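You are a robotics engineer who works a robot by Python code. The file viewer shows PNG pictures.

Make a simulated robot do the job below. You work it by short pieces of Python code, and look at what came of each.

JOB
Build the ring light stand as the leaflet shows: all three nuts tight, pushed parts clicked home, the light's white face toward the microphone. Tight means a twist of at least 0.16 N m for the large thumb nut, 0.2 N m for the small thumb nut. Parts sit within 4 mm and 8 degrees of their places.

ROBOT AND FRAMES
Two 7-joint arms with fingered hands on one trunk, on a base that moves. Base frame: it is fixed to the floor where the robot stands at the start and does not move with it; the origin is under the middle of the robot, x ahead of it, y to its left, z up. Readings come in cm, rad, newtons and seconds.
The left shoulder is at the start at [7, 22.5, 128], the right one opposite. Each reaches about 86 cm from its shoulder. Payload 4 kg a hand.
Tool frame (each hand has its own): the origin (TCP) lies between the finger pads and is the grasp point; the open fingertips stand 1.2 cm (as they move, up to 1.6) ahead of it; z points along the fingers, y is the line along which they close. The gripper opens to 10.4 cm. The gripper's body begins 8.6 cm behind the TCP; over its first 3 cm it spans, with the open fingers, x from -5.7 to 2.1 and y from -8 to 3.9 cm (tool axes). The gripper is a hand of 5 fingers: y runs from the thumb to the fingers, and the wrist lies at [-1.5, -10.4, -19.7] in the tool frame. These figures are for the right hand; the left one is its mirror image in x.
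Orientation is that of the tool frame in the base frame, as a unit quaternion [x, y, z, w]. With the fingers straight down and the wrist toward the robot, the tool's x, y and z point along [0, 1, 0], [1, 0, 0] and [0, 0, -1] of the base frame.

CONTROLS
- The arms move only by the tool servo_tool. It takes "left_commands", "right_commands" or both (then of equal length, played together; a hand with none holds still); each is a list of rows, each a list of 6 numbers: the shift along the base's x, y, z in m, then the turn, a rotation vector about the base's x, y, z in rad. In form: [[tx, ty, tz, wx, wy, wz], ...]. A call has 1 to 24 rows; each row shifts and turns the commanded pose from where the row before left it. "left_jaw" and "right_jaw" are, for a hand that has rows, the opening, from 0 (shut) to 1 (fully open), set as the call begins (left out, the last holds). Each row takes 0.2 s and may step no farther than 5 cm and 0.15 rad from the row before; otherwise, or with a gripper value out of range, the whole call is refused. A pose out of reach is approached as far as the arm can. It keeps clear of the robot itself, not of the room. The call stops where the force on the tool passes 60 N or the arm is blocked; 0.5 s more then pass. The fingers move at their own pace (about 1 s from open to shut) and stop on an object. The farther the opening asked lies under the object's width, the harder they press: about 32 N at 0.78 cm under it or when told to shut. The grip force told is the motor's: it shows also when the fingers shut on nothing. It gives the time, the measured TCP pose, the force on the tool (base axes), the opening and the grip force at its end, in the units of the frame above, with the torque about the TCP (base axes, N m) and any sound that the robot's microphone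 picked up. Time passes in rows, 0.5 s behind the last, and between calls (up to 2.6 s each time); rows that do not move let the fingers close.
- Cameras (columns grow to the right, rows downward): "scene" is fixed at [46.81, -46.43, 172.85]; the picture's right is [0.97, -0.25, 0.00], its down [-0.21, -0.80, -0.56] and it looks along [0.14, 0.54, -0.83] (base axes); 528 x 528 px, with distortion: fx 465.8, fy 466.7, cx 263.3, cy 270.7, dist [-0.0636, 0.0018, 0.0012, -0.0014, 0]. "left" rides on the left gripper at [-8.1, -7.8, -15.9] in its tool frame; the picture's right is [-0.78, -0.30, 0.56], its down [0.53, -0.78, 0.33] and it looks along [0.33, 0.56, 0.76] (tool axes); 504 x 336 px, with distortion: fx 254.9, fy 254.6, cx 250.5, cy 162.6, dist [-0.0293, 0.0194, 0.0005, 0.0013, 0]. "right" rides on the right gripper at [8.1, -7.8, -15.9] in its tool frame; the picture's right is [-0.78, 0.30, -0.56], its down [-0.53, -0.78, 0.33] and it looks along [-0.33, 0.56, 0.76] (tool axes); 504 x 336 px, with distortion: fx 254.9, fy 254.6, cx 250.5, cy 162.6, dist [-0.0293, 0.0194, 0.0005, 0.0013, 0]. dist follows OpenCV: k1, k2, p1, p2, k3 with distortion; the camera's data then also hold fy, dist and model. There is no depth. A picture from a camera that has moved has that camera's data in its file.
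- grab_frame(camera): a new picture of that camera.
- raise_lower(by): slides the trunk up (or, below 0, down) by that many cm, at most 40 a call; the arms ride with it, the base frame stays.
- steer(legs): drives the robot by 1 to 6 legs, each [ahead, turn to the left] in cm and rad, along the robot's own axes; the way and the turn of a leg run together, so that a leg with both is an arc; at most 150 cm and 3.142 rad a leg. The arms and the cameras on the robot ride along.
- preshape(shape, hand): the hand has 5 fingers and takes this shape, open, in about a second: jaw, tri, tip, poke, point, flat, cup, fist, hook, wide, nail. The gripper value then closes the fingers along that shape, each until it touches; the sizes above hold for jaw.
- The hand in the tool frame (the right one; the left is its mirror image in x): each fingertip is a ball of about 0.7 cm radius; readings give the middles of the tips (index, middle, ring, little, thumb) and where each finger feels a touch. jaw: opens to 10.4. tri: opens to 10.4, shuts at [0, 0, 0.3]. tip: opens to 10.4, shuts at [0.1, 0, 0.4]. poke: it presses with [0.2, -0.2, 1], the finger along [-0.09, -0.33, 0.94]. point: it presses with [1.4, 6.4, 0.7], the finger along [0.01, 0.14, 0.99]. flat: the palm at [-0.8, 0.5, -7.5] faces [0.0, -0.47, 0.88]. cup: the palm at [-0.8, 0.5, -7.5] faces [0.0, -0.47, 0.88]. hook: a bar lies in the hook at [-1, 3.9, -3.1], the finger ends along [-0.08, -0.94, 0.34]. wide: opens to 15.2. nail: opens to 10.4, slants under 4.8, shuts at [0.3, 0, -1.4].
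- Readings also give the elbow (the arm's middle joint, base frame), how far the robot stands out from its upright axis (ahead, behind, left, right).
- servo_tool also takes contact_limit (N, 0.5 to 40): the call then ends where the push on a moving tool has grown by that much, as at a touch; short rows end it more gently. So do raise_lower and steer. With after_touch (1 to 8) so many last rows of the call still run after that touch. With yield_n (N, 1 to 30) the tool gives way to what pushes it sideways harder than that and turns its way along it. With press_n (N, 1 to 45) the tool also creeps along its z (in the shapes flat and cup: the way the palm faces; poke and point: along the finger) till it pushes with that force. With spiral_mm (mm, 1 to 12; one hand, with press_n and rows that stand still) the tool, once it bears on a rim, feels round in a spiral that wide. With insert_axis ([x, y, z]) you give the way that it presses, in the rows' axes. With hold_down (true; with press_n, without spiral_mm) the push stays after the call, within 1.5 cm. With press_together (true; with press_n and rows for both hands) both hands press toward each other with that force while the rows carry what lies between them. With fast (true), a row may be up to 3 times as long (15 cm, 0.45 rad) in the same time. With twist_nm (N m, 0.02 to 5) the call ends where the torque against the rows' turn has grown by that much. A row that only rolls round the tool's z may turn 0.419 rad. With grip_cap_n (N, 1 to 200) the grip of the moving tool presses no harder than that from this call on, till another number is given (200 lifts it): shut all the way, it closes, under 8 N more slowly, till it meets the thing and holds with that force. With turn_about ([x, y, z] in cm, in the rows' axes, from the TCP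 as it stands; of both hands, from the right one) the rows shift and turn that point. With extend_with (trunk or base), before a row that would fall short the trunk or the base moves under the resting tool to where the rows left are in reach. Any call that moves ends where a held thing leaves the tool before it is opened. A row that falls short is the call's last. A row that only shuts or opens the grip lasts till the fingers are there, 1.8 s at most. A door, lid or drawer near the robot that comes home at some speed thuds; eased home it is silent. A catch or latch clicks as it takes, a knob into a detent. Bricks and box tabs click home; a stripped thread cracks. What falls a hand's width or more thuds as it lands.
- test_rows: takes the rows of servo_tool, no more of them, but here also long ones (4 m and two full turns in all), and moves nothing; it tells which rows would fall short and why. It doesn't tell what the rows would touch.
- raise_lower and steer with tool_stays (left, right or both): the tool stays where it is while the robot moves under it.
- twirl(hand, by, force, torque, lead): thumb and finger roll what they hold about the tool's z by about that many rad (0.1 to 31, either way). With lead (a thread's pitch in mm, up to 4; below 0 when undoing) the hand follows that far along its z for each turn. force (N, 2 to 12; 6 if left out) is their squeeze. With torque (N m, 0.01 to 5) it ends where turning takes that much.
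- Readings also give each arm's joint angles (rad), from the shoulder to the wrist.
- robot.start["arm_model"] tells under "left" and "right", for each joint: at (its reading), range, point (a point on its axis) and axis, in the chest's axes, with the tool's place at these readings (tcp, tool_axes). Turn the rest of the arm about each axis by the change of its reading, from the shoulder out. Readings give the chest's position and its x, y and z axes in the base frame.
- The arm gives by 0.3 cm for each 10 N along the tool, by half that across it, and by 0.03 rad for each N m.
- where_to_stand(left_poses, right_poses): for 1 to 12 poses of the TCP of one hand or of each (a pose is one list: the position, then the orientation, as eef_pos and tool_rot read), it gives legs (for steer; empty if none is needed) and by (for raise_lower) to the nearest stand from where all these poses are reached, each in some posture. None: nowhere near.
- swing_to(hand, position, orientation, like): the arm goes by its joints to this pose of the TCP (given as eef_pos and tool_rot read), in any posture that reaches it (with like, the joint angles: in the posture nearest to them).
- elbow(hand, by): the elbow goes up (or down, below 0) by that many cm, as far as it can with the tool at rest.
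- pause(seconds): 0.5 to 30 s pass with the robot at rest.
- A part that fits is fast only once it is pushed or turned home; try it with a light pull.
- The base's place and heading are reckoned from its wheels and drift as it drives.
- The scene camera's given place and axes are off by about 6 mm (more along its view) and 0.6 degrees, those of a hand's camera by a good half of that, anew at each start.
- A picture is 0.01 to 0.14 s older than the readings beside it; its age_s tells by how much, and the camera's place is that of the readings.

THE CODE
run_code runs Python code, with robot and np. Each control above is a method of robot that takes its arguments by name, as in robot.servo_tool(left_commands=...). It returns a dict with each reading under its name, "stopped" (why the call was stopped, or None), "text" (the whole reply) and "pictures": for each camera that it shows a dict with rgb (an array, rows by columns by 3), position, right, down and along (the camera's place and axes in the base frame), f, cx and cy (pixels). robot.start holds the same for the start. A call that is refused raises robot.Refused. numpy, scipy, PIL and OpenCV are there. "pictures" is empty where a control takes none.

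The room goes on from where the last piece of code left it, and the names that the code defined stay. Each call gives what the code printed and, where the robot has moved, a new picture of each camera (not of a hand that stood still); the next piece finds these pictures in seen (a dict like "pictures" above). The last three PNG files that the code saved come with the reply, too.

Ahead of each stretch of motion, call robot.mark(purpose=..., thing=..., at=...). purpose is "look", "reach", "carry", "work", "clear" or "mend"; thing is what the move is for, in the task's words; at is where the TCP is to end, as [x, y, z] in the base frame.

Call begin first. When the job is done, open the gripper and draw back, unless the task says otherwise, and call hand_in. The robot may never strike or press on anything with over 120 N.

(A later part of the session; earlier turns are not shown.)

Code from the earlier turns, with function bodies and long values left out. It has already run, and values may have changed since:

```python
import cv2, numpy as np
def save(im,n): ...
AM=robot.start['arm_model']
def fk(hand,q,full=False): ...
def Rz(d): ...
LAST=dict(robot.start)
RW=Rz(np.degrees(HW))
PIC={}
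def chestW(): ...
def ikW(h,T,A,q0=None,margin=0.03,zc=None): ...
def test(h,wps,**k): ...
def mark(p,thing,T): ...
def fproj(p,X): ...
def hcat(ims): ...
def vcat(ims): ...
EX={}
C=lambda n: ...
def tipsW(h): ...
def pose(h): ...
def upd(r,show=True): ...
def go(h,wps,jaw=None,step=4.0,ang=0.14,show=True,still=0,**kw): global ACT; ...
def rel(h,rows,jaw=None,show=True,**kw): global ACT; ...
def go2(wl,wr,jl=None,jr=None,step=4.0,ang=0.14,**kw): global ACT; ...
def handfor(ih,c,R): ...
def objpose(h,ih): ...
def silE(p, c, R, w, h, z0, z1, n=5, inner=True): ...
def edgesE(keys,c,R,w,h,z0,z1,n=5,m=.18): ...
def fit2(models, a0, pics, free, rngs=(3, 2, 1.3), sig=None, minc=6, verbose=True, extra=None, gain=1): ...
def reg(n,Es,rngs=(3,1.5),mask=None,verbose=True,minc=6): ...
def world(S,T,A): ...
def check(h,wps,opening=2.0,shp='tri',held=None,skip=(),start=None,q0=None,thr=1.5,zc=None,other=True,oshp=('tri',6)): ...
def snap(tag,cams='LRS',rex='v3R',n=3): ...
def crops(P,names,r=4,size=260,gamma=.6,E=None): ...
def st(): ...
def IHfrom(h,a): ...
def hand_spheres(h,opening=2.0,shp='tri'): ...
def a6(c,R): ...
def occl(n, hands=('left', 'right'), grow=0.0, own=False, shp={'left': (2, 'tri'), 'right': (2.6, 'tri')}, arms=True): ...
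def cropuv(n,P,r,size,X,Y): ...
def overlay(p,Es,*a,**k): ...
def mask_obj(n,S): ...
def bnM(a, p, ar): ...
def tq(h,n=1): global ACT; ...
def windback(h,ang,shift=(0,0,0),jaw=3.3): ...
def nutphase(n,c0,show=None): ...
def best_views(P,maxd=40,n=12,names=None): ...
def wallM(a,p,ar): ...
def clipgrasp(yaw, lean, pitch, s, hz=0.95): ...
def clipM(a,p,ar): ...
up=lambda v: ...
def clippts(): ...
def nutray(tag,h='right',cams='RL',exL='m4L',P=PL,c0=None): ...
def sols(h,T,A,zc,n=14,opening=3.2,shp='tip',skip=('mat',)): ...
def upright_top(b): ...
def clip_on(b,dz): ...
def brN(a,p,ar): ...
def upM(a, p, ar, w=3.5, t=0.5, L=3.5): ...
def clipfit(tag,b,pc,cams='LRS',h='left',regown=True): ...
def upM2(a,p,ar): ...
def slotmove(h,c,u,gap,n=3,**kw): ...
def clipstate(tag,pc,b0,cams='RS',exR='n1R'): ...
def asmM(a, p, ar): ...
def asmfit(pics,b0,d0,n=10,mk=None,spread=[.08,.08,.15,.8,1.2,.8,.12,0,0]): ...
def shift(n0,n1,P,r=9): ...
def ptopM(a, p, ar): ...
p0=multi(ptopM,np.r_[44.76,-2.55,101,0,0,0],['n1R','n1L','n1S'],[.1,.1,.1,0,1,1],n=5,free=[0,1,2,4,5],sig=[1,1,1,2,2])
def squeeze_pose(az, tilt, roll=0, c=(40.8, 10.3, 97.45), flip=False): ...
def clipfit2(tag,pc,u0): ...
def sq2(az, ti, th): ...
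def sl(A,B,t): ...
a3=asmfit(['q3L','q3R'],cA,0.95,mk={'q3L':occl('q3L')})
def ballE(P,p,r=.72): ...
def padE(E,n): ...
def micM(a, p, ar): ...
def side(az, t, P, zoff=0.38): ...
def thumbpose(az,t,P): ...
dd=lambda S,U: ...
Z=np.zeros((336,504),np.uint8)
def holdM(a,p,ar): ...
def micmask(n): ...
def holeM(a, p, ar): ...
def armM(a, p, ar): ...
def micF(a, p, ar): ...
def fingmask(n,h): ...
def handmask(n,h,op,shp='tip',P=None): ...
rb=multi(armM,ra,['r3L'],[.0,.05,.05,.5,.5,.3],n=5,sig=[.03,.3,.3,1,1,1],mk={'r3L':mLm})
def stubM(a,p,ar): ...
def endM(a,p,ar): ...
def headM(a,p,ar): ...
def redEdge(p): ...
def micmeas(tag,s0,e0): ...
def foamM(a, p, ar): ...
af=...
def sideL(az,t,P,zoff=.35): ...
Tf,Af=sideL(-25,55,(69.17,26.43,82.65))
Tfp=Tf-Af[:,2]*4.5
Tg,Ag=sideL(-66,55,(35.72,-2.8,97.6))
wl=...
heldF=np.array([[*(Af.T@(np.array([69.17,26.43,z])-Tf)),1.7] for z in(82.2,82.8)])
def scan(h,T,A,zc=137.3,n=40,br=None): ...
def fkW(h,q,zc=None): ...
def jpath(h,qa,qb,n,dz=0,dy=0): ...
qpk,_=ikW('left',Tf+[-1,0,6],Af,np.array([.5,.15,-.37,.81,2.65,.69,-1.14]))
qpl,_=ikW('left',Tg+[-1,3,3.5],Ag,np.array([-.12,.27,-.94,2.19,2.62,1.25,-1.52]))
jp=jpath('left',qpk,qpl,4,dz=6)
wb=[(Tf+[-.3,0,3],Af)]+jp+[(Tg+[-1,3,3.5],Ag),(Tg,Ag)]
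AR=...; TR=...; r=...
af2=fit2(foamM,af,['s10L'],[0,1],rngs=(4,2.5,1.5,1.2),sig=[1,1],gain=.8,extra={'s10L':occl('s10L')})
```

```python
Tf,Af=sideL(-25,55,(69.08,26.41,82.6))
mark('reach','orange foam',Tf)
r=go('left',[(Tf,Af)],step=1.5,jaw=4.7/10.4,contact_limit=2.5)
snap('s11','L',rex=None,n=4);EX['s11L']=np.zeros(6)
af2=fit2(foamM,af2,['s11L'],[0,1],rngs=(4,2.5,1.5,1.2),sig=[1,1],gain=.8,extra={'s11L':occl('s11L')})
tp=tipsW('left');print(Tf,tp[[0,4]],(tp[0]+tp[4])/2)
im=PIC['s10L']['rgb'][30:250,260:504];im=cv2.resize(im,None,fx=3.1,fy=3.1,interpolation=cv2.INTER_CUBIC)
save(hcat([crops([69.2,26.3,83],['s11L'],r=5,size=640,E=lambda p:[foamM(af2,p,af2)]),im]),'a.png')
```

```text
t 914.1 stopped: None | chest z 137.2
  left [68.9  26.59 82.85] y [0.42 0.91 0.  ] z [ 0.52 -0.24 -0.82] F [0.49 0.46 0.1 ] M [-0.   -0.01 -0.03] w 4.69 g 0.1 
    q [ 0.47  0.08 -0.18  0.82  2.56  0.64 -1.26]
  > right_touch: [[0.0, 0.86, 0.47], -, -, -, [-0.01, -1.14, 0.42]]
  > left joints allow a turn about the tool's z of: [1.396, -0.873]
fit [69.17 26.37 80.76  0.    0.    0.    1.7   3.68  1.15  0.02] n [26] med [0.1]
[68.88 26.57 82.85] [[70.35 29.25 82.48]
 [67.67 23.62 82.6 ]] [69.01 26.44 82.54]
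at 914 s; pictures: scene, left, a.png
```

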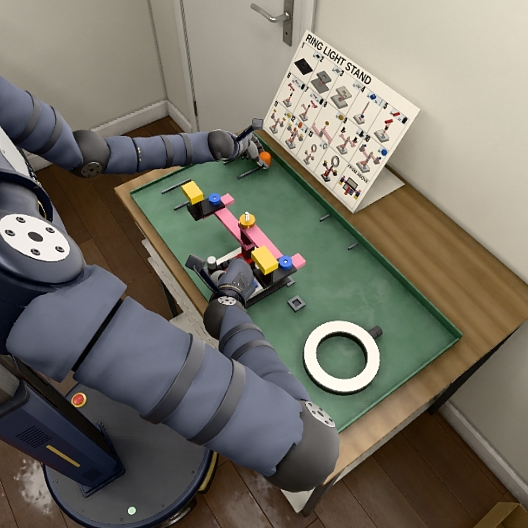

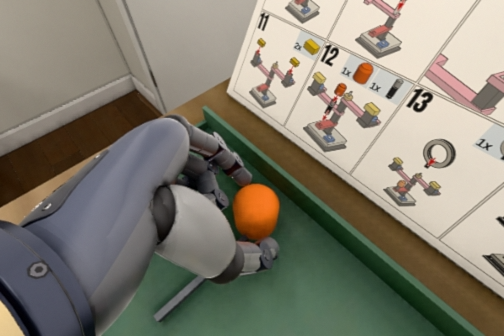

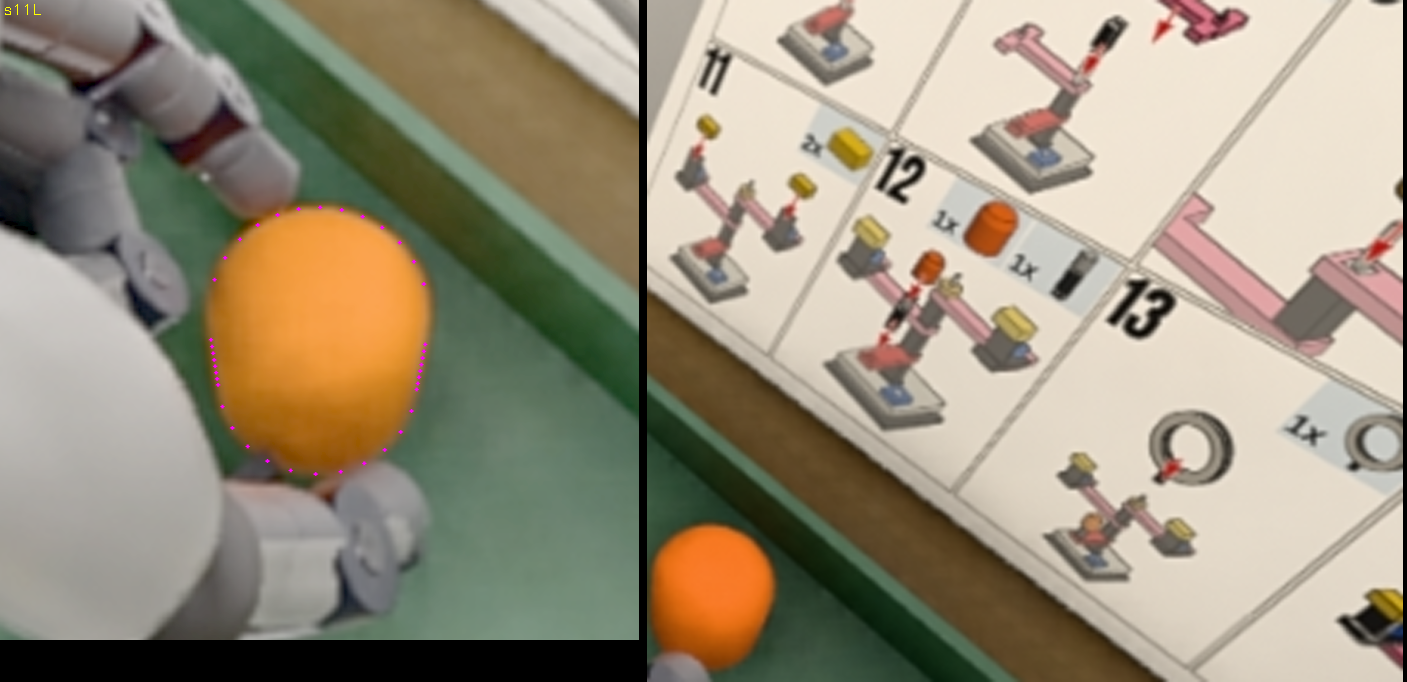

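```python
r=rel('left',[[.12,-.05,0],[0,0,0]],jaw=0.0,grip_cap_n=8)
mark('carry','orange foam',Tg)
r=rel('left',[[0,0,.5],[-.1,0,1.0],[-.2,0,1.5]],contact_limit=4);print(r.get('heard'))
snap('s12','L',rex=None,n=6);EX['s12L']=np.zeros(6)
pf=np.r_[69.17-.3,26.37,83.76,0,0,0,af[6:]]
f1=fit2(foamM,pf,['s12L'],[0,1,2,4,5],rngs=(4,2.5,1.5,1.2),sig=[.5,.5,.15,4,4],gain=.8,extra={'s12L':fingmask('s12L','left')*0|occl('s12L')})
print(LAST['right_grip force'] if 'right_grip force' in LAST else [k for k in LAST])
save(crops([69.,26.3,85.5],['s12L'],r=5,size=640,E=lambda p:[foamM(f1,p,f1)]),'a.png')
```

```text
t 915.0 stopped: None | chest z 137.2
  left [69.03 26.54 82.83] y [0.42 0.91 0.  ] z [ 0.52 -0.24 -0.82] F [ 0.77  0.36 -1.  ] M [-0.03  0.01  0.  ] w 3.55 g 0.0 
    q [ 0.48  0.07 -0.18  0.81  2.55  0.64 -1.25]
  > right_touch: [[0.02, 0.87, 0.53], -, -, -, [-0.05, -1.04, 0.31]]
  > left joints allow a turn about the tool's z of: [1.396, -0.873]
t 916.7 stopped: None | chest z 137.2
  left [68.77 26.47 85.8 ] y [0.42 0.91 0.  ] z [ 0.52 -0.24 -0.82] F [-0.78  0.49 -1.  ] M [ 0.02 -0.07  0.02] w 2.76 g 8.3 
    q [ 0.43  0.09 -0.17  0.98  2.64  0.75 -1.36]
  > left_touch: [[-0.02, 1.69, 0.41], -, -, -, [-0.1, -1.46, 0.26]]
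  > right_touch: [[0.05, 0.91, 0.51], -, -, -, [0.0, -1.1, 0.32]]
  > left joints allow a turn about the tool's z of: [1.92, -1.222]
None
fit [68.96 26.42 83.77  0.   -1.58  2.32  1.7   3.68  1.15  0.02] n [23] med [0.1]
['stopped', 'text', 't', 'left_eef_pos', 'left_tool_rot', 'left_wrist_force', 'left_moment', 'left_gripper_width', 'left_grasp_force', 'left_shape', 'left_fingertips', 'left_joint angles', 'left_elbow', 'right_eef_pos', 'right_tool_rot', 'right_wrist_force', 'right_moment', 'right_gripper_width', 'right_grasp_force', 'right_shape', 'right_fingertips', 'right_joint angles', 'right_elbow', 'trunk travel left (down, up)', 'robot x, y, heading', 'stands out', 'chest position', 'chest axes', 'pictures', 'arm_model', "right joints allow a turn about the tool's z of", "left joints allow a turn about the tool's z of", 'left_touch', 'stopped in row 4 (left hand)', 'stopped in row 6 (left hand)', 'left_mean force', 'right_mean force', 'stopped in row 3 (left hand)', 'stopped in row 5 (left hand)', 'stopped in row 13 (left hand)', 'stopped in row 9 (left hand)', 'stopped in row 7 (left hand)', 'stopped in row 8 (left hand)', 'stopped in row 10 (left hand)', 'heard', 'stopped in row 11 (left hand)', 'right hand out of reach, approached as far as the arm can', 'the right forearm leant on something, up to 7 N', 'right_touch', 'the right forearm leant on something, up to 12 N', 'the right forearm leant on something, up to 11 N', 'stopped in row 4 (right hand)', 'stopped in row 5 (right hand)', 'stopped in row 6 (right hand)', 'a touch in row 5; it went on from row 6', 'a touch in row 6; it went on from row 8', 'fingers rolled', 'strokes', 'stopped in row 13 (right hand)', 'stopped in row 11 (right hand)', 'stopped in row 14 (right hand)', 'stopped in row 7 (right hand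)']
at 917 s; pictures: scene, left, a.png
```

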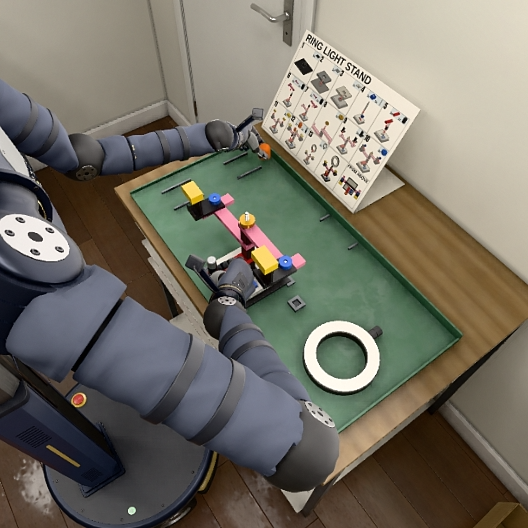

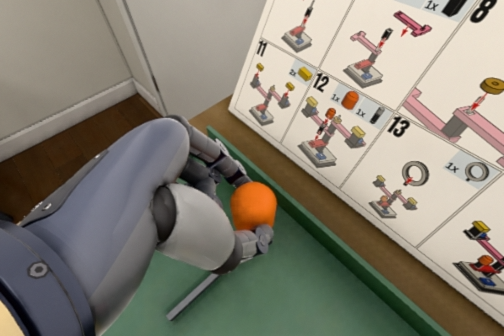

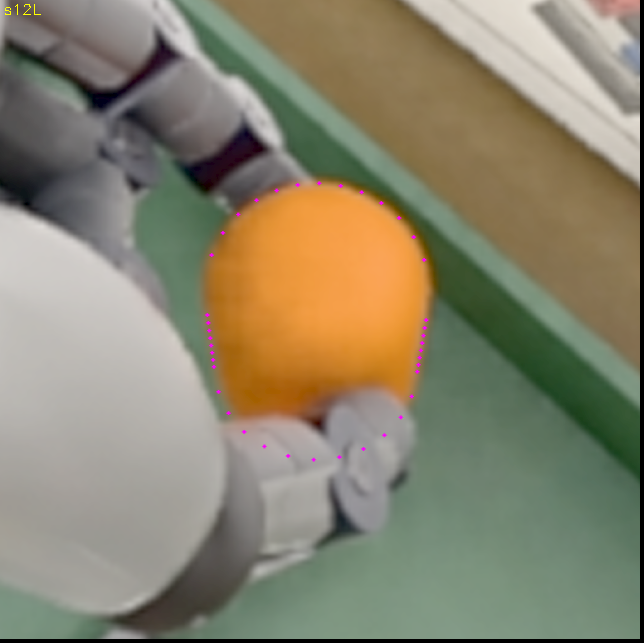

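```python
print(LAST['right_grasp_force'])
ihF=IHfrom('left',np.r_[f1[:3],0,-.8,1.2])
Tg,Ag=handfor(ihF,[35.72,-2.78,95.0+.9],Rz(-41))
heldF=np.array([[*(ihF[0]+ihF[1]@[0,0,z]),1.75] for z in(1.4,2.0)])
qpl,_=ikW('left',Tg+[-1.0,2.0,4.5],Ag,np.array([-.12,.27,-.94,2.19,2.62,1.25,-1.52]))
jp=jpath('left',LAST['left_joint angles'],qpl,4,dz=0)
jp=[(T+[0,0,dz],A) for (T,A),dz in zip(jp,(4,7.5,9,6.5))]
for T,A in jp:print(T)
wb=jp+[(Tg+[-1.0,2.0,4.5],Ag),(Tg+[0,0,1],Ag,2.0),(Tg,Ag,1.0)]
q=check('left',wb,2.8,'tip',held=heldF,oshp=('tip',1.8),thr=3,skip=('orange',))
r=test('left',wb)
```

```text
3.7
[66.01 22.04 92.91]
[61.01 15.69 99.21]
[ 53.7    8.94 103.52]
[ 44.55   3.15 104.42]
left n 33 ik err 0.00 q [-0.3   0.15 -0.8   2.19  2.57  1.12 -1.71] margin 0.15 j 4 other arm 2.8 elbow [ -0.96  25.77 105.38]
    nutL 2.1 at 24 [0.2, 0.1, 0.6]
    clipL 2.5 at 25 [4.6, 1.6, -4.8]
    mic 0.5 at 32 [0.2, 0.1, 0.6]
every row is in reach
left fingertips at the last pose, as now bent (base frame): [[53.0, 11.1, 97.7], [48.2, 12.4, 102.2], [46.7, 13.5, 101.7], [45.8, 14.4, 101.4], [49.9, 8.3, 97.6]]
at 917 s; pictures: scene
```

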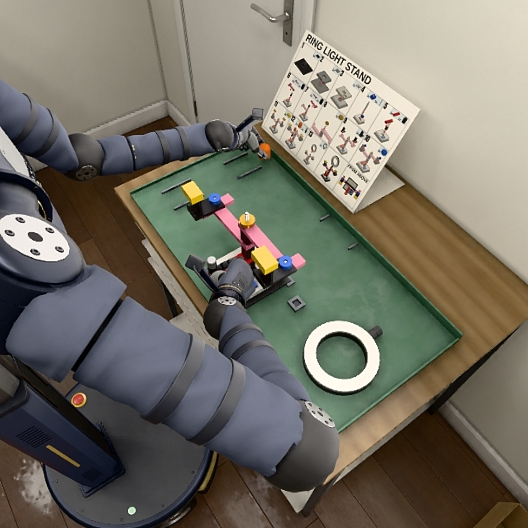

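```python
wb[3]=(wb[3][0]+[0,0,1],wb[3][1])
mark('carry','orange foam',Tg)
r=go('left',wb,step=3.5);print(r.get('heard'))
snap('s13','LR',rex=None,n=8);EX['s13L']=np.zeros(6);EX['s13R']=np.zeros(6)
save(crops([35.72,-2.78,95.5],['s13R','s13L'],r=5,size=690),'a.png')
```

```text
t 921.5 stopped: None | chest z 137.23
  left [35.59 -2.54 97.93] y [0.91 0.41 0.02] z [ 0.25 -0.53 -0.81] F [-1.52  1.08 -0.2 ] M [-0.03 -0.01  0.  ] w 2.76 g 8.1 
    q [-0.21  0.24 -0.88  2.19  2.58  1.17 -1.58]
  > left_touch: [[0.0, 1.74, 0.44], -, -, -, [-0.07, -1.48, 0.28]]
  > right_touch: [[-0.07, 0.91, 0.51], -, -, -, [-0.05, -1.07, 0.24]]
  > left joints allow a turn about the tool's z of: [4.712, -0.524]
None
at 922 s; pictures: scene, left, a.png
```

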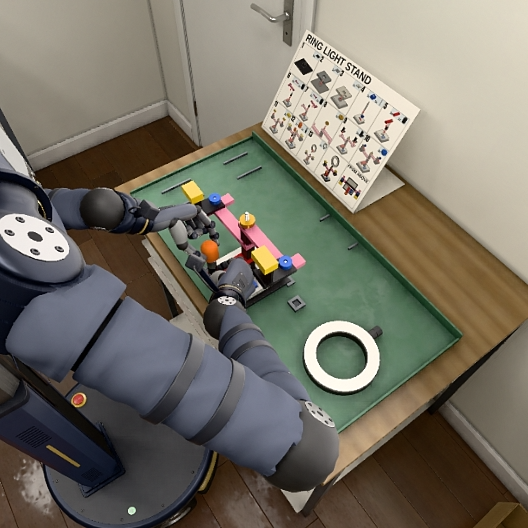

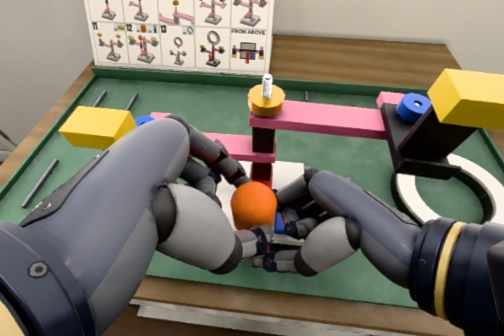

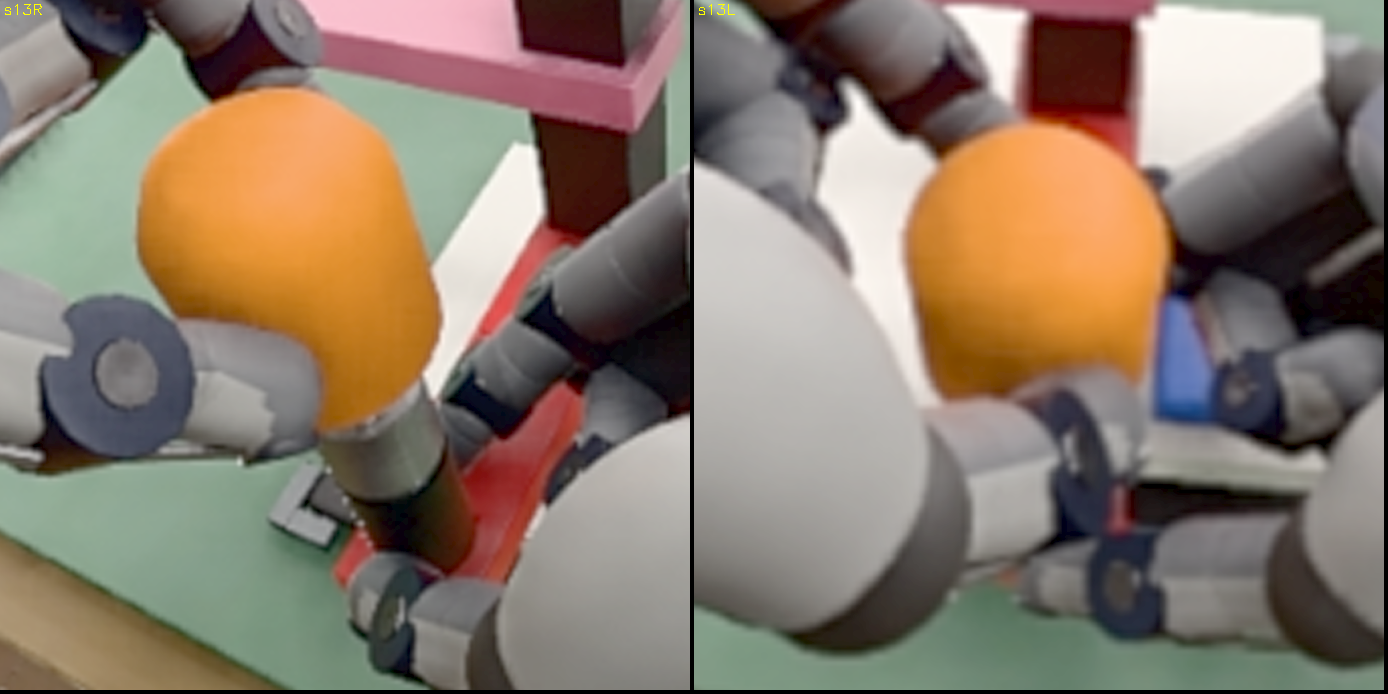

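```python
r=robot.pause(0.5);ACT=set();upd(r,False);print(RW.T@np.array(LAST['left_mean force']),RW.T@np.array(LAST['right_mean force']))
def spM(p):
    # the two upper spacers and the pink arms' hubs, as boxes
    out=[]
    for c_,R_,w,h,z0,z1 in SPB:
        k=silE(p,c_,R_,w,h,z0,z1,inner=True);out.append(edgesE(k,c_,R_,w,h,z0,z1))
    return np.vstack(out)
foS=np.array([[35.72,-2.78,z,1.85] for z in(96.8,97.4,98)]+[[35.7,-2.78,z,1.0] for z in np.arange(90,96,.6)])
mL=(occl('s13L',shp={'left':(2,'tip'),'right':(1.8,'tip')})|mask_obj('s13L',foS)).astype(np.uint8)
mR=(occl('s13R',shp={'left':(3,'tip'),'right':(1.8,'tip')})|mask_obj('s13R',foS)).astype(np.uint8)
reg('s13L',st()+[ptopM(p0,C('s13L'),p0)]*2,rngs=(3,1.5,1.2),mask=mL)
m10=(occl('s10R',hands=())|mask_obj('s10R',foS[3:])).astype(np.uint8)
EX['s10R']=np.zeros(6);reg('s10R',st()+[ptopM(p0,C('s10R'),p0)]*2+[brN(a3[:6],C('s10R'),a3[:6])],rngs=(3,1.5,1.2),mask=m10)
EX['s13R']=EX['s10R'].copy()
hd=fit2(headM,[35.72,-2.78,88.5,0,0,0],['s10R'],[0,1,2],rngs=(3,2,1.2),sig=[.2,.2,.2],gain=.7,minc=3,extra={'s10R':Z})
save(vcat([overlay(C('s13L'),st()+[ptopM(p0,C('s13L'),p0)],2.2),overlay(C('s10R'),st()+[ptopM(p0,C('s10R'),p0),brN(a3[:6],C('s10R'),a3[:6]),headM(hd,C('s10R'),hd),armM(rb,C('s10R'),rb)],2.2)]),'a.png')
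```

```text
Traceback (most recent call last):
  File "code386", line 1, in <module>
    r=robot.pause(0.5);ACT=set();upd(r,False);print(RW.T@np.array(LAST['left_mean force']),RW.T@np.array(LAST['right_mean force']))
TypeError: Robot.__getattr__.<locals>.call() takes 0 positional arguments but 1 was given
at 922 s; pictures: none, as the robot has not moved
```

```python
r=robot.pause(seconds=0.5);ACT=set();upd(r,False);print(RW.T@np.array(LAST['left_mean force']),RW.T@np.array(LAST['right_mean force']))
foS=np.array([[35.72,-2.78,z,1.85] for z in(96.8,97.4,98)]+[[35.7,-2.78,z,1.0] for z in np.arange(90,96,.6)])
mL=(occl('s13L',shp={'left':(2,'tip'),'right':(1.8,'tip')})|mask_obj('s13L',foS)).astype(np.uint8)
mR=(occl('s13R',shp={'left':(3,'tip'),'right':(1.8,'tip')})|mask_obj('s13R',foS)).astype(np.uint8)
reg('s13L',st()+[ptopM(p0,C('s13L'),p0)]*2,rngs=(3,1.5,1.2),mask=mL)
m10=(occl('s10R',hands=())|mask_obj('s10R',foS[3:])).astype(np.uint8)
EX['s10R']=np.zeros(6);reg('s10R',st()+[ptopM(p0,C('s10R'),p0)]*2+[brN(a3[:6],C('s10R'),a3[:6])],rngs=(3,1.5,1.2),mask=m10)
EX['s13R']=EX['s10R'].copy()
hd=fit2(headM,[35.72,-2.78,88.5,0,0,0],['s10R'],[0,1,2],rngs=(3,2,1.2),sig=[.2,.2,.2],gain=.7,minc=3,extra={'s10R':Z})
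save(vcat([overlay(C('s13L'),st()+[ptopM(p0,C('s13L'),p0)],2.2),overlay(C('s10R'),st()+[ptopM(p0,C('s10R'),p0),brN(a3[:6],C('s10R'),a3[:6]),headM(hd,C('s10R'),hd),armM(rb,C('s10R'),rb)],2.2)]),'a.png')
```

```text
[-0.15 -0.22 -0.07] [-0.23 -0.23  0.43]
reg s13L [ 0.02  0.15 -0.08 -0.11  0.14  0.12] 140 0.27
reg s10R [-0.02 -0.1   0.05  0.    0.01  0.05] 65 0.36
fit [35.71 -2.73 88.24  0.    0.    0.  ] n [37] med [0.26]
at 922 s; pictures: scene, a.png
```

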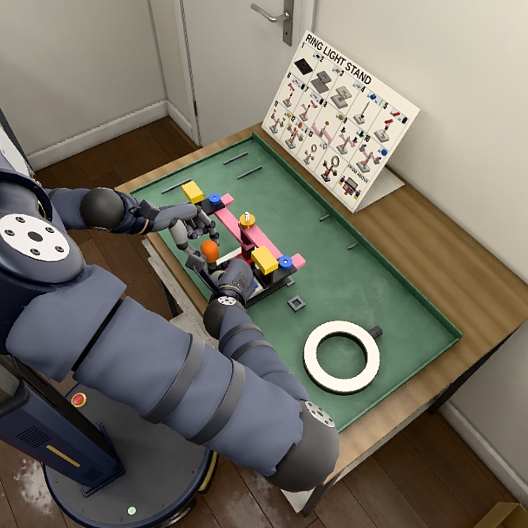

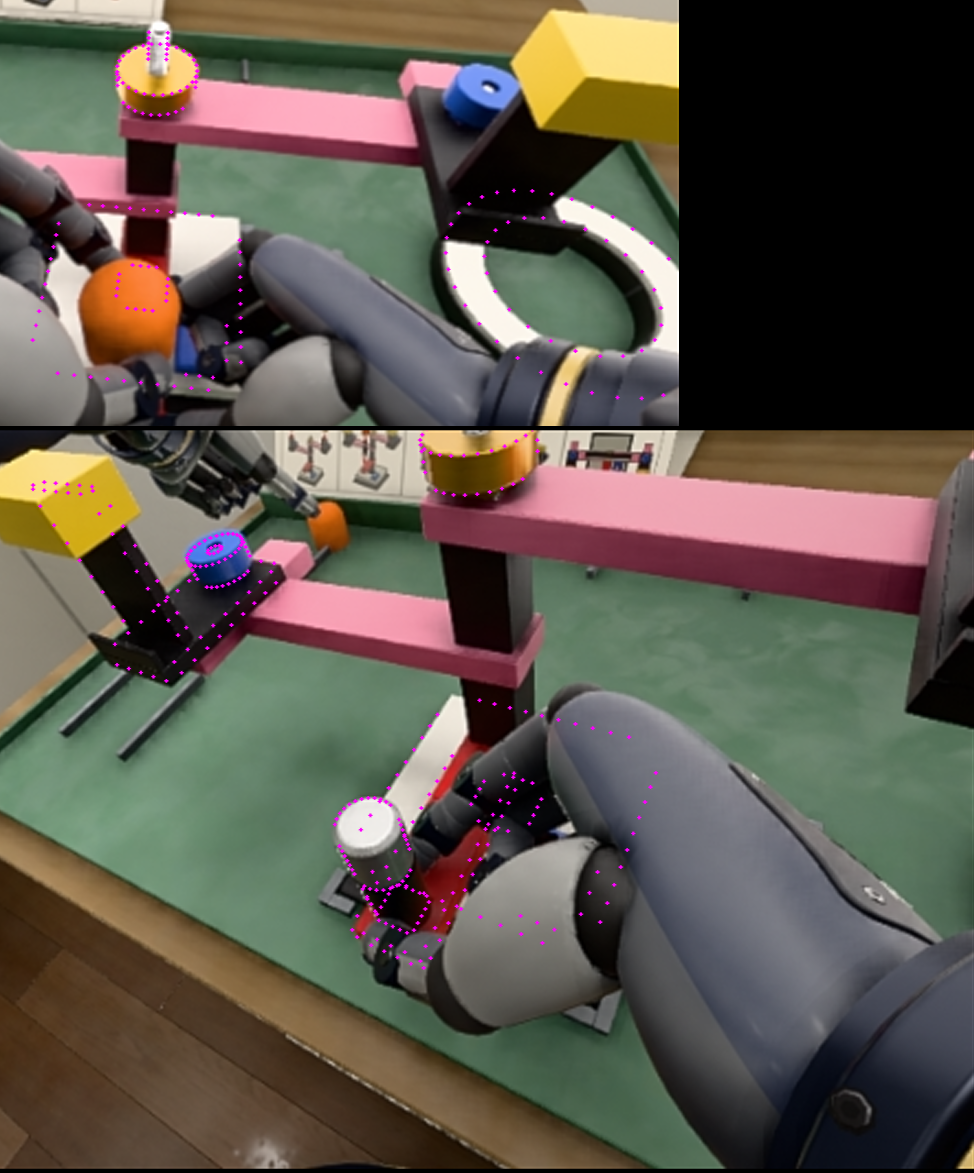

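```python
def tipmask(n,h,op):
    T,A=pose(h);S=world(hand_spheres(h,op,'tip'),T,A);S=S[np.linalg.norm(S[:,:3]-T,axis=1)<9];S[:,3]+=.12
    cam=C(n)['position'];S=S[np.linalg.norm(S[:,:3]-cam,axis=1)<np.linalg.norm(T-cam)+.6];return mask_obj(n,S)
def foamfit(tag,f0):
    mk={tag+'L':tipmask(tag+'L','left',3.1),tag+'R':tipmask(tag+'R','left',3.1)}
    f=fit2(foamM,f0,[tag+'L',tag+'R'],[0,1,2,4,5],rngs=(5,3,2,1.3),sig=[.5,.5,.5,4,4],gain=.8,extra=mk)
    g=fit2(foamM,f,[tag+'L',tag+'R'],[0,1,2,4,5,6,7,8],rngs=(2,1.3),sig=[.5,.5,.5,4,4,.1,.1,.2],gain=.8,extra=mk)
    return f,g
pf=np.r_[a6(*objpose('left',ihF)),af[6:]];c_,R_=objpose('left',ihF);zz=R_[:,2];pf[3:6]=[0,-np.degrees(zz[1]),np.degrees(zz[0])];print(pf)
f,g=foamfit('s13',pf)
hd2=fit2(headM,hd,['s13R'],[0,1],rngs=(2,1.2),sig=[.2,.2],gain=.7,minc=3,extra={'s13R':mask_obj('s13R',foS[:3]-[0,0,.3,0])})
save(crops([35.72,-2.78,96],['s13R','s13L'],r=4.2,size=690,E=lambda p:[foamM(g,p,g),headM(hd,p,hd)]),'a.png')
```

```text
[35.78 -2.65 95.92  0.   -0.13 -0.12  1.7   3.68  1.15  0.02]
fit [35.71 -2.58 95.74  0.   -2.33  1.55  1.7   3.68  1.15  0.02] n [16, 18] med [0.21, 0.2]
fit [35.73 -2.59 95.68  0.   -2.17  1.14  1.68  3.75  1.11  0.02] n [16, 17] med [0.09, 0.11]
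fit [35.7  -2.68 88.24  0.    0.    0.  ] n [17] med [0.28]
at 922 s; pictures: a.png
```

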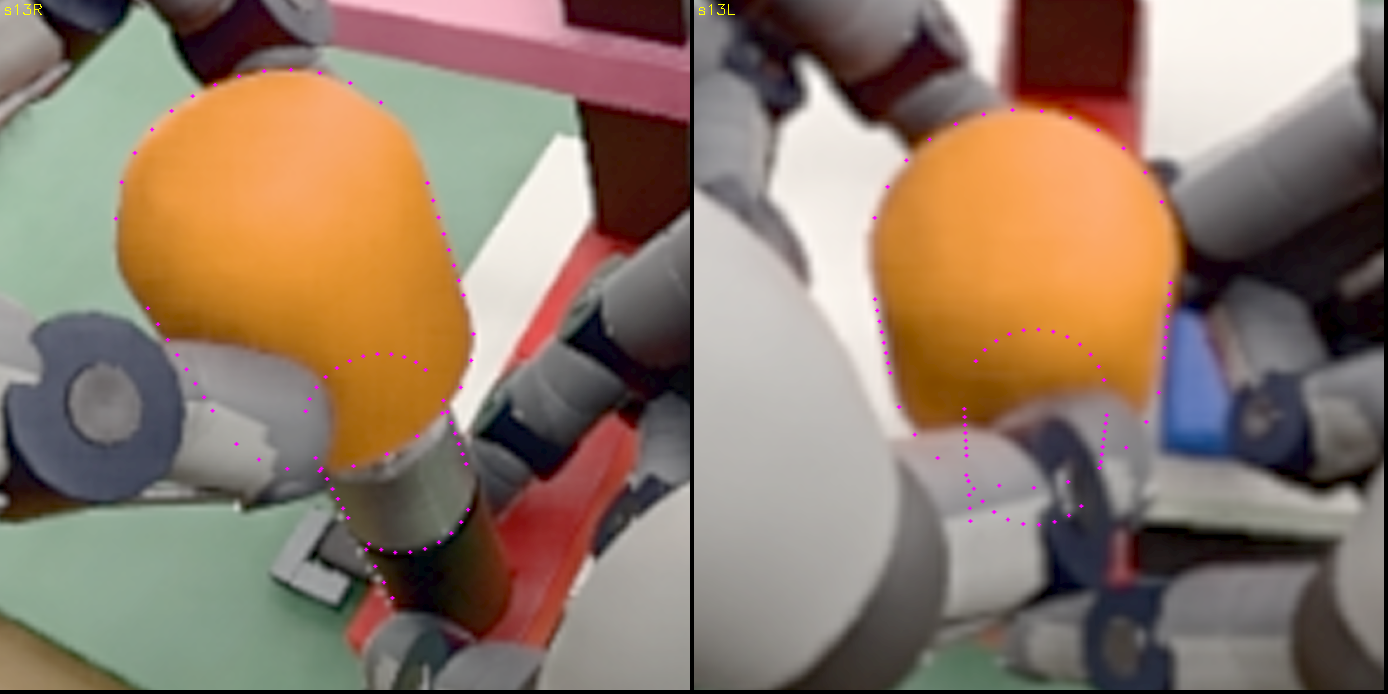

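```python
def polymask(n,P,r,size,pts):
    m=np.zeros((336,504),np.uint8);uv=np.array([cropuv(n,P,r,size,x,y) for x,y in pts],float).reshape(-1,2);cv2.fillPoly(m,[np.round(uv).astype(np.int32)],1);return m
P_=[35.72,-2.78,96]
mk={'s13R':polymask('s13R',P_,4.2,690,[(0,300),(150,318),(300,345),(345,400),(345,470),(250,540),(0,540)]),'s13L':polymask('s13L',P_,4.2,690,[(150,420),(230,425),(400,385),(465,410),(470,600),(150,600)])}
f=fit2(foamM,g,['s13L','s13R'],[0,1,2,4,5],rngs=(2,1.3),sig=[.5,.5,.5,4,4],gain=.8,extra=mk)
g=fit2(foamM,f,['s13L','s13R'],[0,1,2,4,5,6,7,8],rngs=(2,1.3),sig=[.5,.5,.5,4,4,.1,.1,.2],gain=.8,extra=mk)
g1=fit2(foamM,g,['s13R'],[0,1,2,4,5],rngs=(2,1.3),sig=[.5,.5,.5,4,4],gain=.8,extra=mk)
mkL=mk['s13L']
```

```text
fit [35.74 -2.58 95.68  0.   -1.73  0.46  1.68  3.75  1.11  0.02] n [31, 29] med [0.1, 0.12]
fit [35.74 -2.58 95.68  0.   -1.7   0.44  1.68  3.76  1.13  0.02] n [31, 29] med [0.13, 0.12]
fit [35.75 -2.57 95.73  0.   -0.07 -1.49  1.68  3.76  1.13  0.02] n [29] med [0.08]
at 922 s; pictures: none, as the robot has not moved
```

```python
mark('carry','orange foam',pose('left')[0]+[-.04,-.12,-.7])
r=rel('right',[[0,0,0]],jaw=0.0,grip_cap_n=9)
T=pose('left')[0];w=np.radians([1.4,-.2,0]);d=np.array([-.04,-.13,-.68])
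r=rel('left',[[*(d/2),*(w/2)]]*2,turn_about=g[:3]-T,contact_limit=2.5)
def foammeas(tag,f0):
    snap(tag,'LR',rex=None,n=8);EX[tag+'L']=EX['s13L'].copy();EX[tag+'R']=EX['s13R'].copy()
    fS=np.array([[*f0[:2],f0[2]+z,1.85] for z in(1.1,1.7,2.3)]+[[35.7,-2.78,z,1.0] for z in np.arange(90,95,.6)])
    reg(tag+'L',st()+[ptopM(p0,C(tag+'L'),p0)]*2,rngs=(3,1.5,1.2),mask=(occl(tag+'L',shp={'left':(2,'tip'),'right':(1.8,'tip')})|mask_obj(tag+'L',fS)).astype(np.uint8))
    duv=fproj(C(tag+'R'),f0[None,:3]+[0,0,1.8])[0]-fproj(C('s13R'),g[None,:3]+[0,0,1.8])[0]
    mR_=cv2.warpAffine(mk['s13R'],np.float32([[1,0,duv[0]],[0,1,duv[1]]]),(504,336))
    f=fit2(foamM,f0,[tag+'L',tag+'R'],[0,1,2,4,5],rngs=(3,2,1.3),sig=[.5,.5,.5,1,1],gain=.8,extra={tag+'L':mkL,tag+'R':mR_})
    h=fit2(headM,hd2,[tag+'R'],[0,1],rngs=(2,1.2),sig=[.2,.2],gain=.7,minc=3,extra={tag+'R':mask_obj(tag+'R',fS[:3]-[0,0,.3,0])})
    save(crops([35.72,-2.78,95],[tag+'R',tag+'L'],r=4.2,size=690,E=lambda p:[foamM(f,p,f),headM(h,p,h)]),'a.png');return f,h
f14,h14=foammeas('s14',g+np.r_[d,0,1.4,-.2,0,0,0,0])
```

```text
t 922.3 stopped: None | chest z 137.23
  right [35.84 -3.04 90.44] y [ 0.98  0.2  -0.02] z [-0.16  0.7  -0.69] F [ 0.59 -0.43  1.  ] M [ 0.02 -0.04  0.  ] w 1.54 g 3.8 
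    q [ 0.77  0.83 -1.82  1.9   2.58  0.37 -0.63]
  > left_mean force: [0.12, -0.04, -0.32]
  > left_touch: [[0.03, 1.62, 0.27], -, -, -, [0.0, -1.55, 0.32]]
  > right_mean force: [0.0, -0.02, 0.48]
  > right_touch: [[-0.02, 0.92, 0.47], -, -, -, [0.07, -1.06, 0.35]]
  > right joints allow a turn about the tool's z of: [0.349, -0.175]
t 923.1 stopped: None | chest z 137.23
  left [35.31 -2.63 97.08] y [0.91 0.41 0.04] z [ 0.26 -0.5  -0.83] F [ 0.58  0.43 -0.3 ] M [ 0.01 -0.   -0.01] w 2.75 g 7.9 
    q [-0.21  0.23 -0.9   2.17  2.55  1.18 -1.59]
  > left_touch: [[0.02, 1.53, 0.34], -, -, -, [0.03, -1.49, 0.3]]
  > right_touch: [[0.0, 0.94, 0.52], -, -, -, [-0.01, -1.09, 0.3]]
  > left joints allow a turn about the tool's z of: [4.712, -0.524]
reg s14L [ 0.05  0.16  0.08 -0.11  0.12 -0.03] 132 0.24
fit [35.47 -2.77 95.01  0.   -0.77  0.52  1.68  3.76  1.13  0.02] n [30, 27] med [0.33, 0.13]
fit [35.71 -2.72 88.24  0.    0.    0.  ] n [15] med [0.27]
at 923 s; pictures: scene, left, a.png
```

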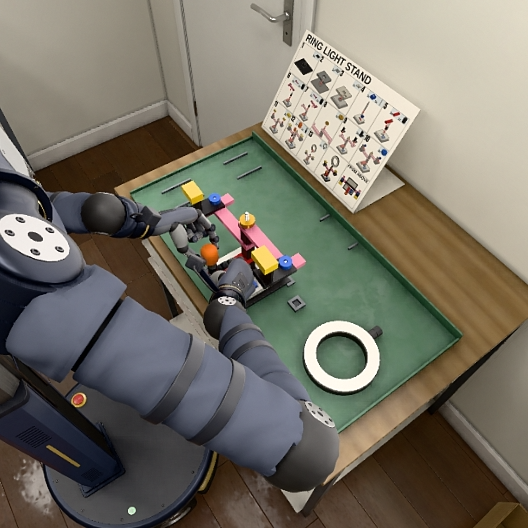

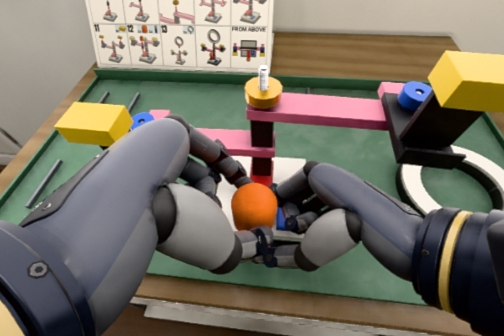

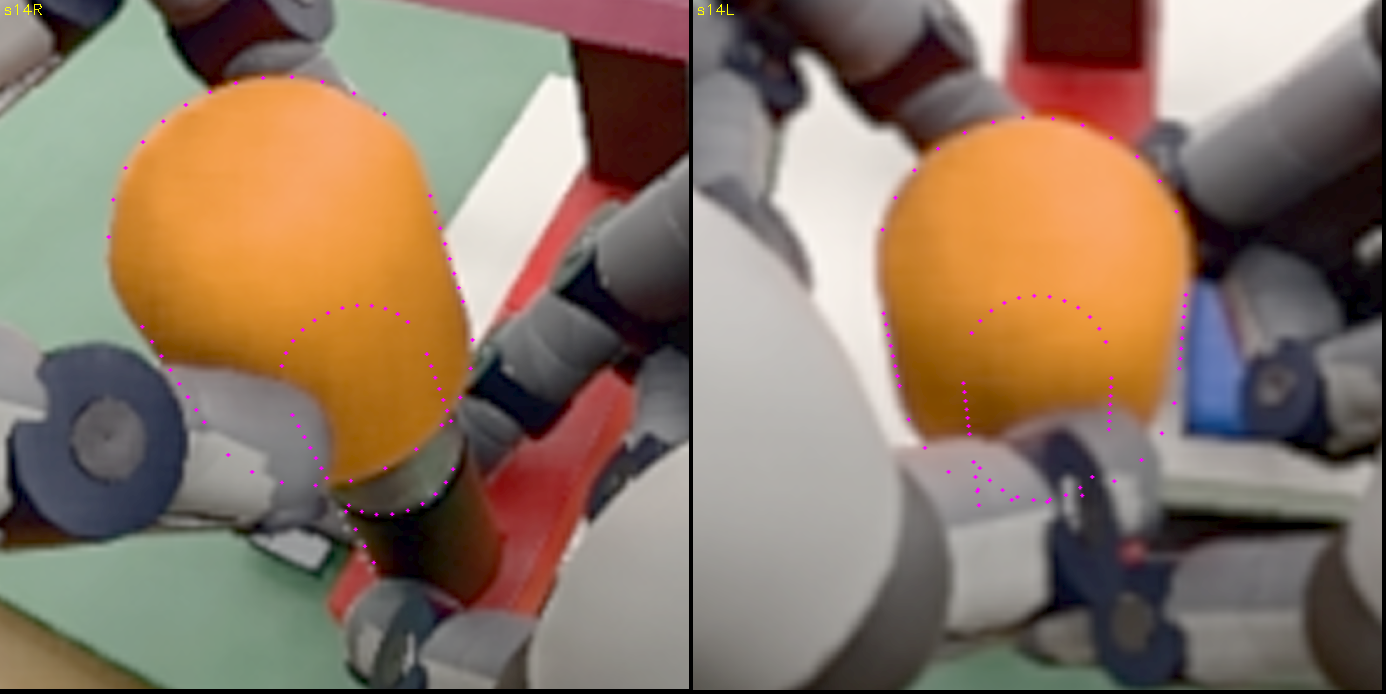

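```python
r=rel('left',[[.12,.025,0]]*2,contact_limit=2.5)
f15,h15=foammeas('s15',f14+np.r_[.24,.05,0,0,0,0,0,0,0,0])
```

```text
t 923.9 stopped: None | chest z 137.23
  left [35.5  -2.59 97.1 ] y [0.91 0.41 0.04] z [ 0.26 -0.5  -0.83] F [ 0.27 -0.42  0.8 ] M [-0.03 -0.01  0.02] w 2.92 g 8.1 
    q [-0.2   0.22 -0.9   2.17  2.55  1.18 -1.59]
  > left_touch: [[-0.03, 1.68, 0.29], -, -, -, [0.0, -1.5, 0.39]]
  > right_touch: [[0.01, 0.95, 0.47], -, -, -, [-0.01, -1.14, 0.34]]
  > left joints allow a turn about the tool's z of: [4.712, -0.524]
reg s15L [ 0.06  0.09  0.07 -0.15  0.14 -0.12] 140 0.24
fit [35.66 -2.83 95.04  0.   -1.25  0.55  1.68  3.76  1.13  0.02] n [31, 28] med [0.22, 0.26]
fit [35.72 -2.73 88.24  0.    0.    0.  ] n [13] med [0.27]
at 924 s; pictures: scene, a.png
```

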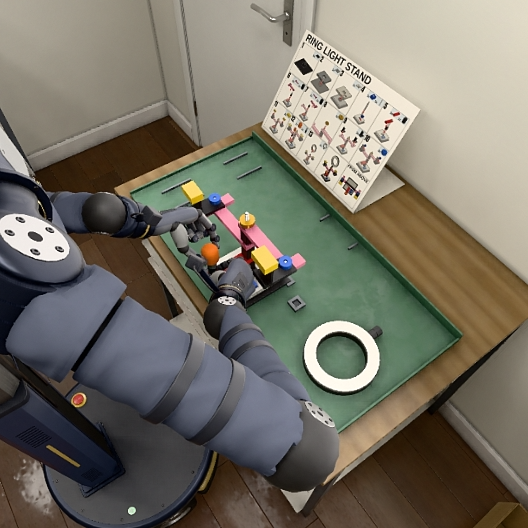

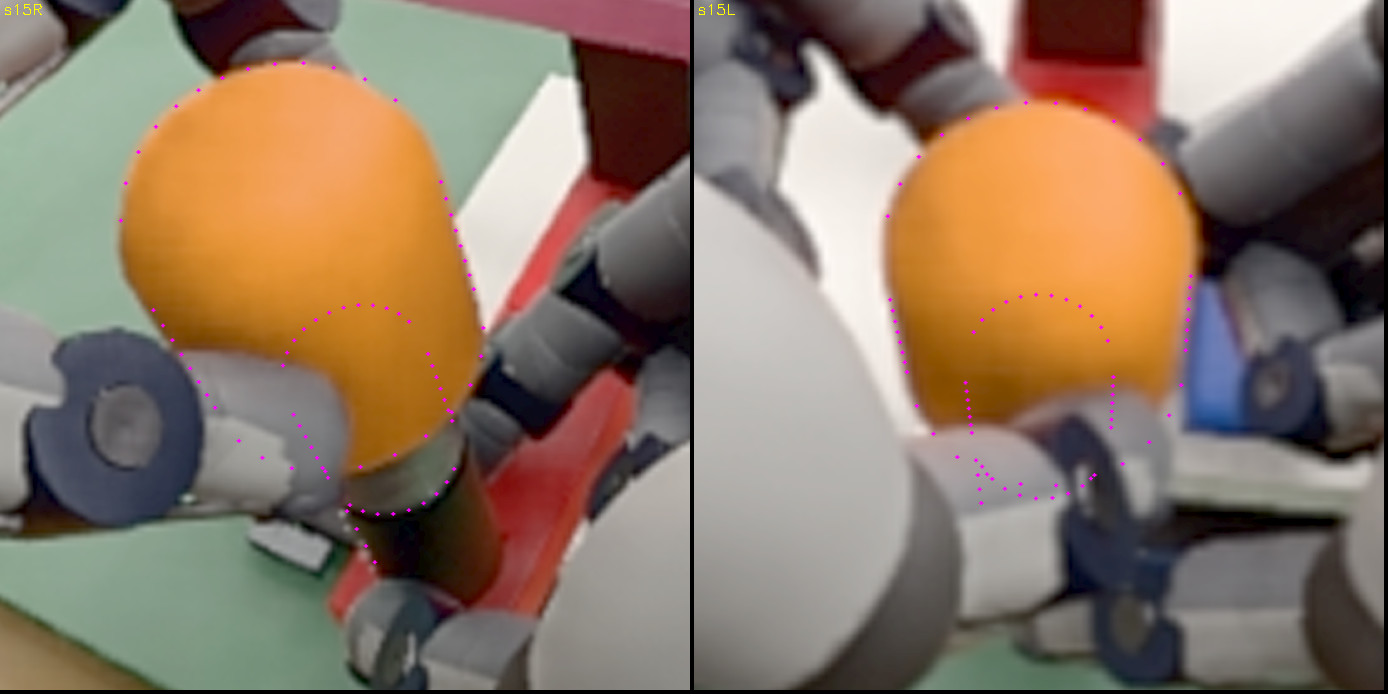

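```python
mark('work','orange foam',pose('left')[0]+[.06,.09,-2.4])
r=rel('left',[[.06,.09,-.08]]+[[0,0,-.15]]*3+[[0,0,-.25]]*9,contact_limit=2.5);print(r.get('heard'))
snap('s16','LR',rex=None,n=4);EX['s16L']=EX['s15L'].copy();EX['s16R']=EX['s13R'].copy()
save(crops([35.72,-2.78,94],['s16R','s16L'],r=4.5,size=690),'a.png')
```

```text
t 925.7 stopped: stopped in row 6 (left hand): the force on the tool changed by as much as was asked; the commanded pose now lies on the row's line, as far along as the tool got | chest z 137.23
  left [35.52 -2.5  96.81] y [0.91 0.41 0.04] z [ 0.26 -0.5  -0.82] F [-1.02 -0.16  1.7 ] M [-0.02  0.01  0.  ] w 2.88 g 8.0 
    q [-0.2   0.23 -0.89  2.15  2.56  1.17 -1.58]
  > left_touch: [[0.06, 1.53, 0.22], -, -, -, [-0.13, -1.49, 0.28]]
  > right_touch: [[0.09, 0.87, 0.44], -, -, -, [0.03, -1.08, 0.3]]
  > left joints allow a turn about the tool's z of: [4.712, -0.524]
  > stopped in row 6 (left hand): the force on the tool changed by as much as was asked; the commanded pose now lies on the row's line, as far along as the tool got
None
at 926 s; pictures: scene, left, a.png
```

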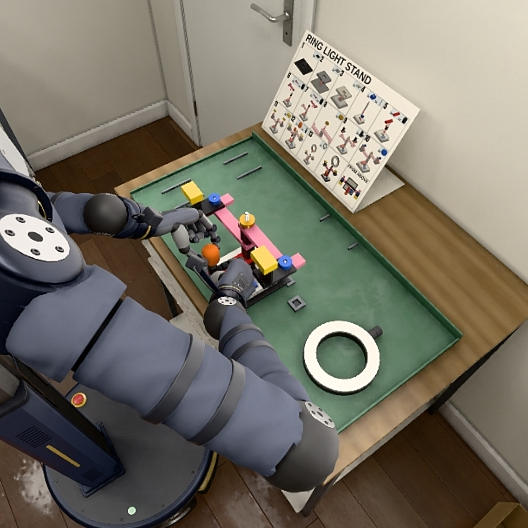

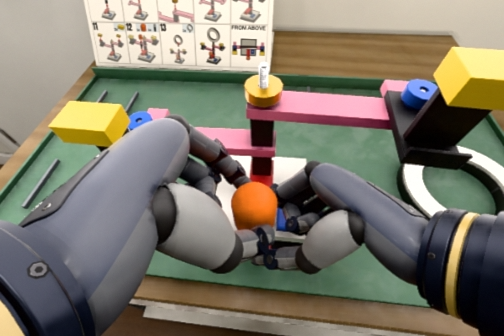

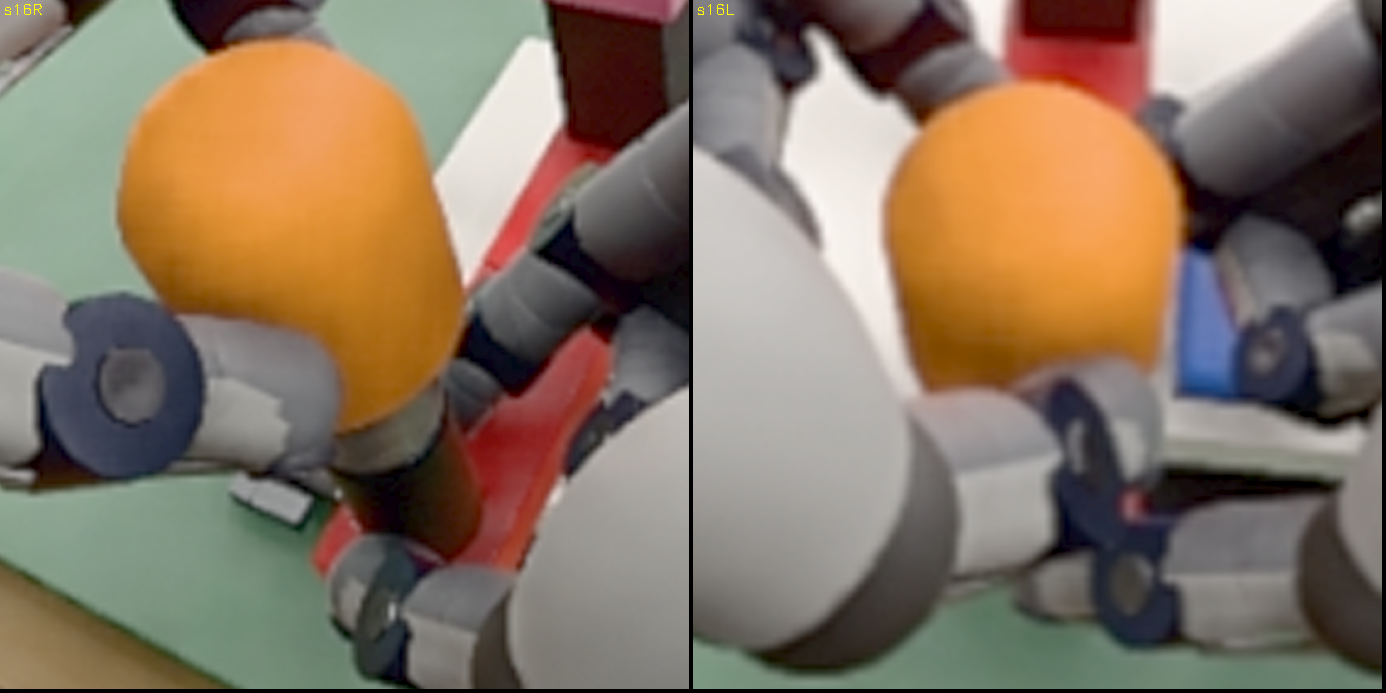

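```python
r=robot.pause(seconds=1.0);ACT=set();upd(r,False);print(RW.T@np.array(LAST['left_mean force']),RW.T@np.array(LAST['right_mean force']))
f16,h16=foammeas('s16',f15+np.r_[.04,.09,-.28,0,0,0,0,0,0,0])
for n in('s13','s14','s15','s16'):
    f0={'s13':g,'s14':f14,'s15':f15,'s16':f16}[n]
    duv=fproj(C(n+'R'),f0[None,:3]+[0,0,1.8])[0]-fproj(C('s13R'),g[None,:3]+[0,0,1.8])[0]
    mR_=cv2.warpAffine(mk['s13R'],np.float32([[1,0,duv[0]],[0,1,duv[1]]]),(504,336))
    fit2(foamM,f0,[n+'R'],[0,1,2,4,5],rngs=(2,1.3),sig=[.5,.5,.5,1,1],gain=.8,extra={n+'R':mR_})
```

```text
[-0.38 -0.26  1.56] [0.37 0.29 0.08]
reg s16L [ 0.09  0.11  0.05 -0.05  0.14 -0.03] 134 0.32
fit [35.83 -2.73 94.7   0.   -2.56  0.97  1.68  3.76  1.13  0.02] n [31, 30] med [0.34, 0.43]
fit [35.68 -2.76 88.24  0.    0.    0.  ] n [16] med [0.32]
fit [35.74 -2.58 95.69  0.   -1.6   0.07  1.68  3.76  1.13  0.02] n [29] med [0.12]
fit [35.46 -2.79 95.03  0.   -0.67  0.41  1.68  3.76  1.13  0.02] n [29] med [0.07]
fit [35.58 -2.91 95.15  0.   -0.92  0.56  1.68  3.76  1.13  0.02] n [28] med [0.14]
fit [35.77 -2.8  94.79  0.   -2.33  0.83  1.68  3.76  1.13  0.02] n [29] med [0.16]
at 927 s; pictures: scene, a.png
```

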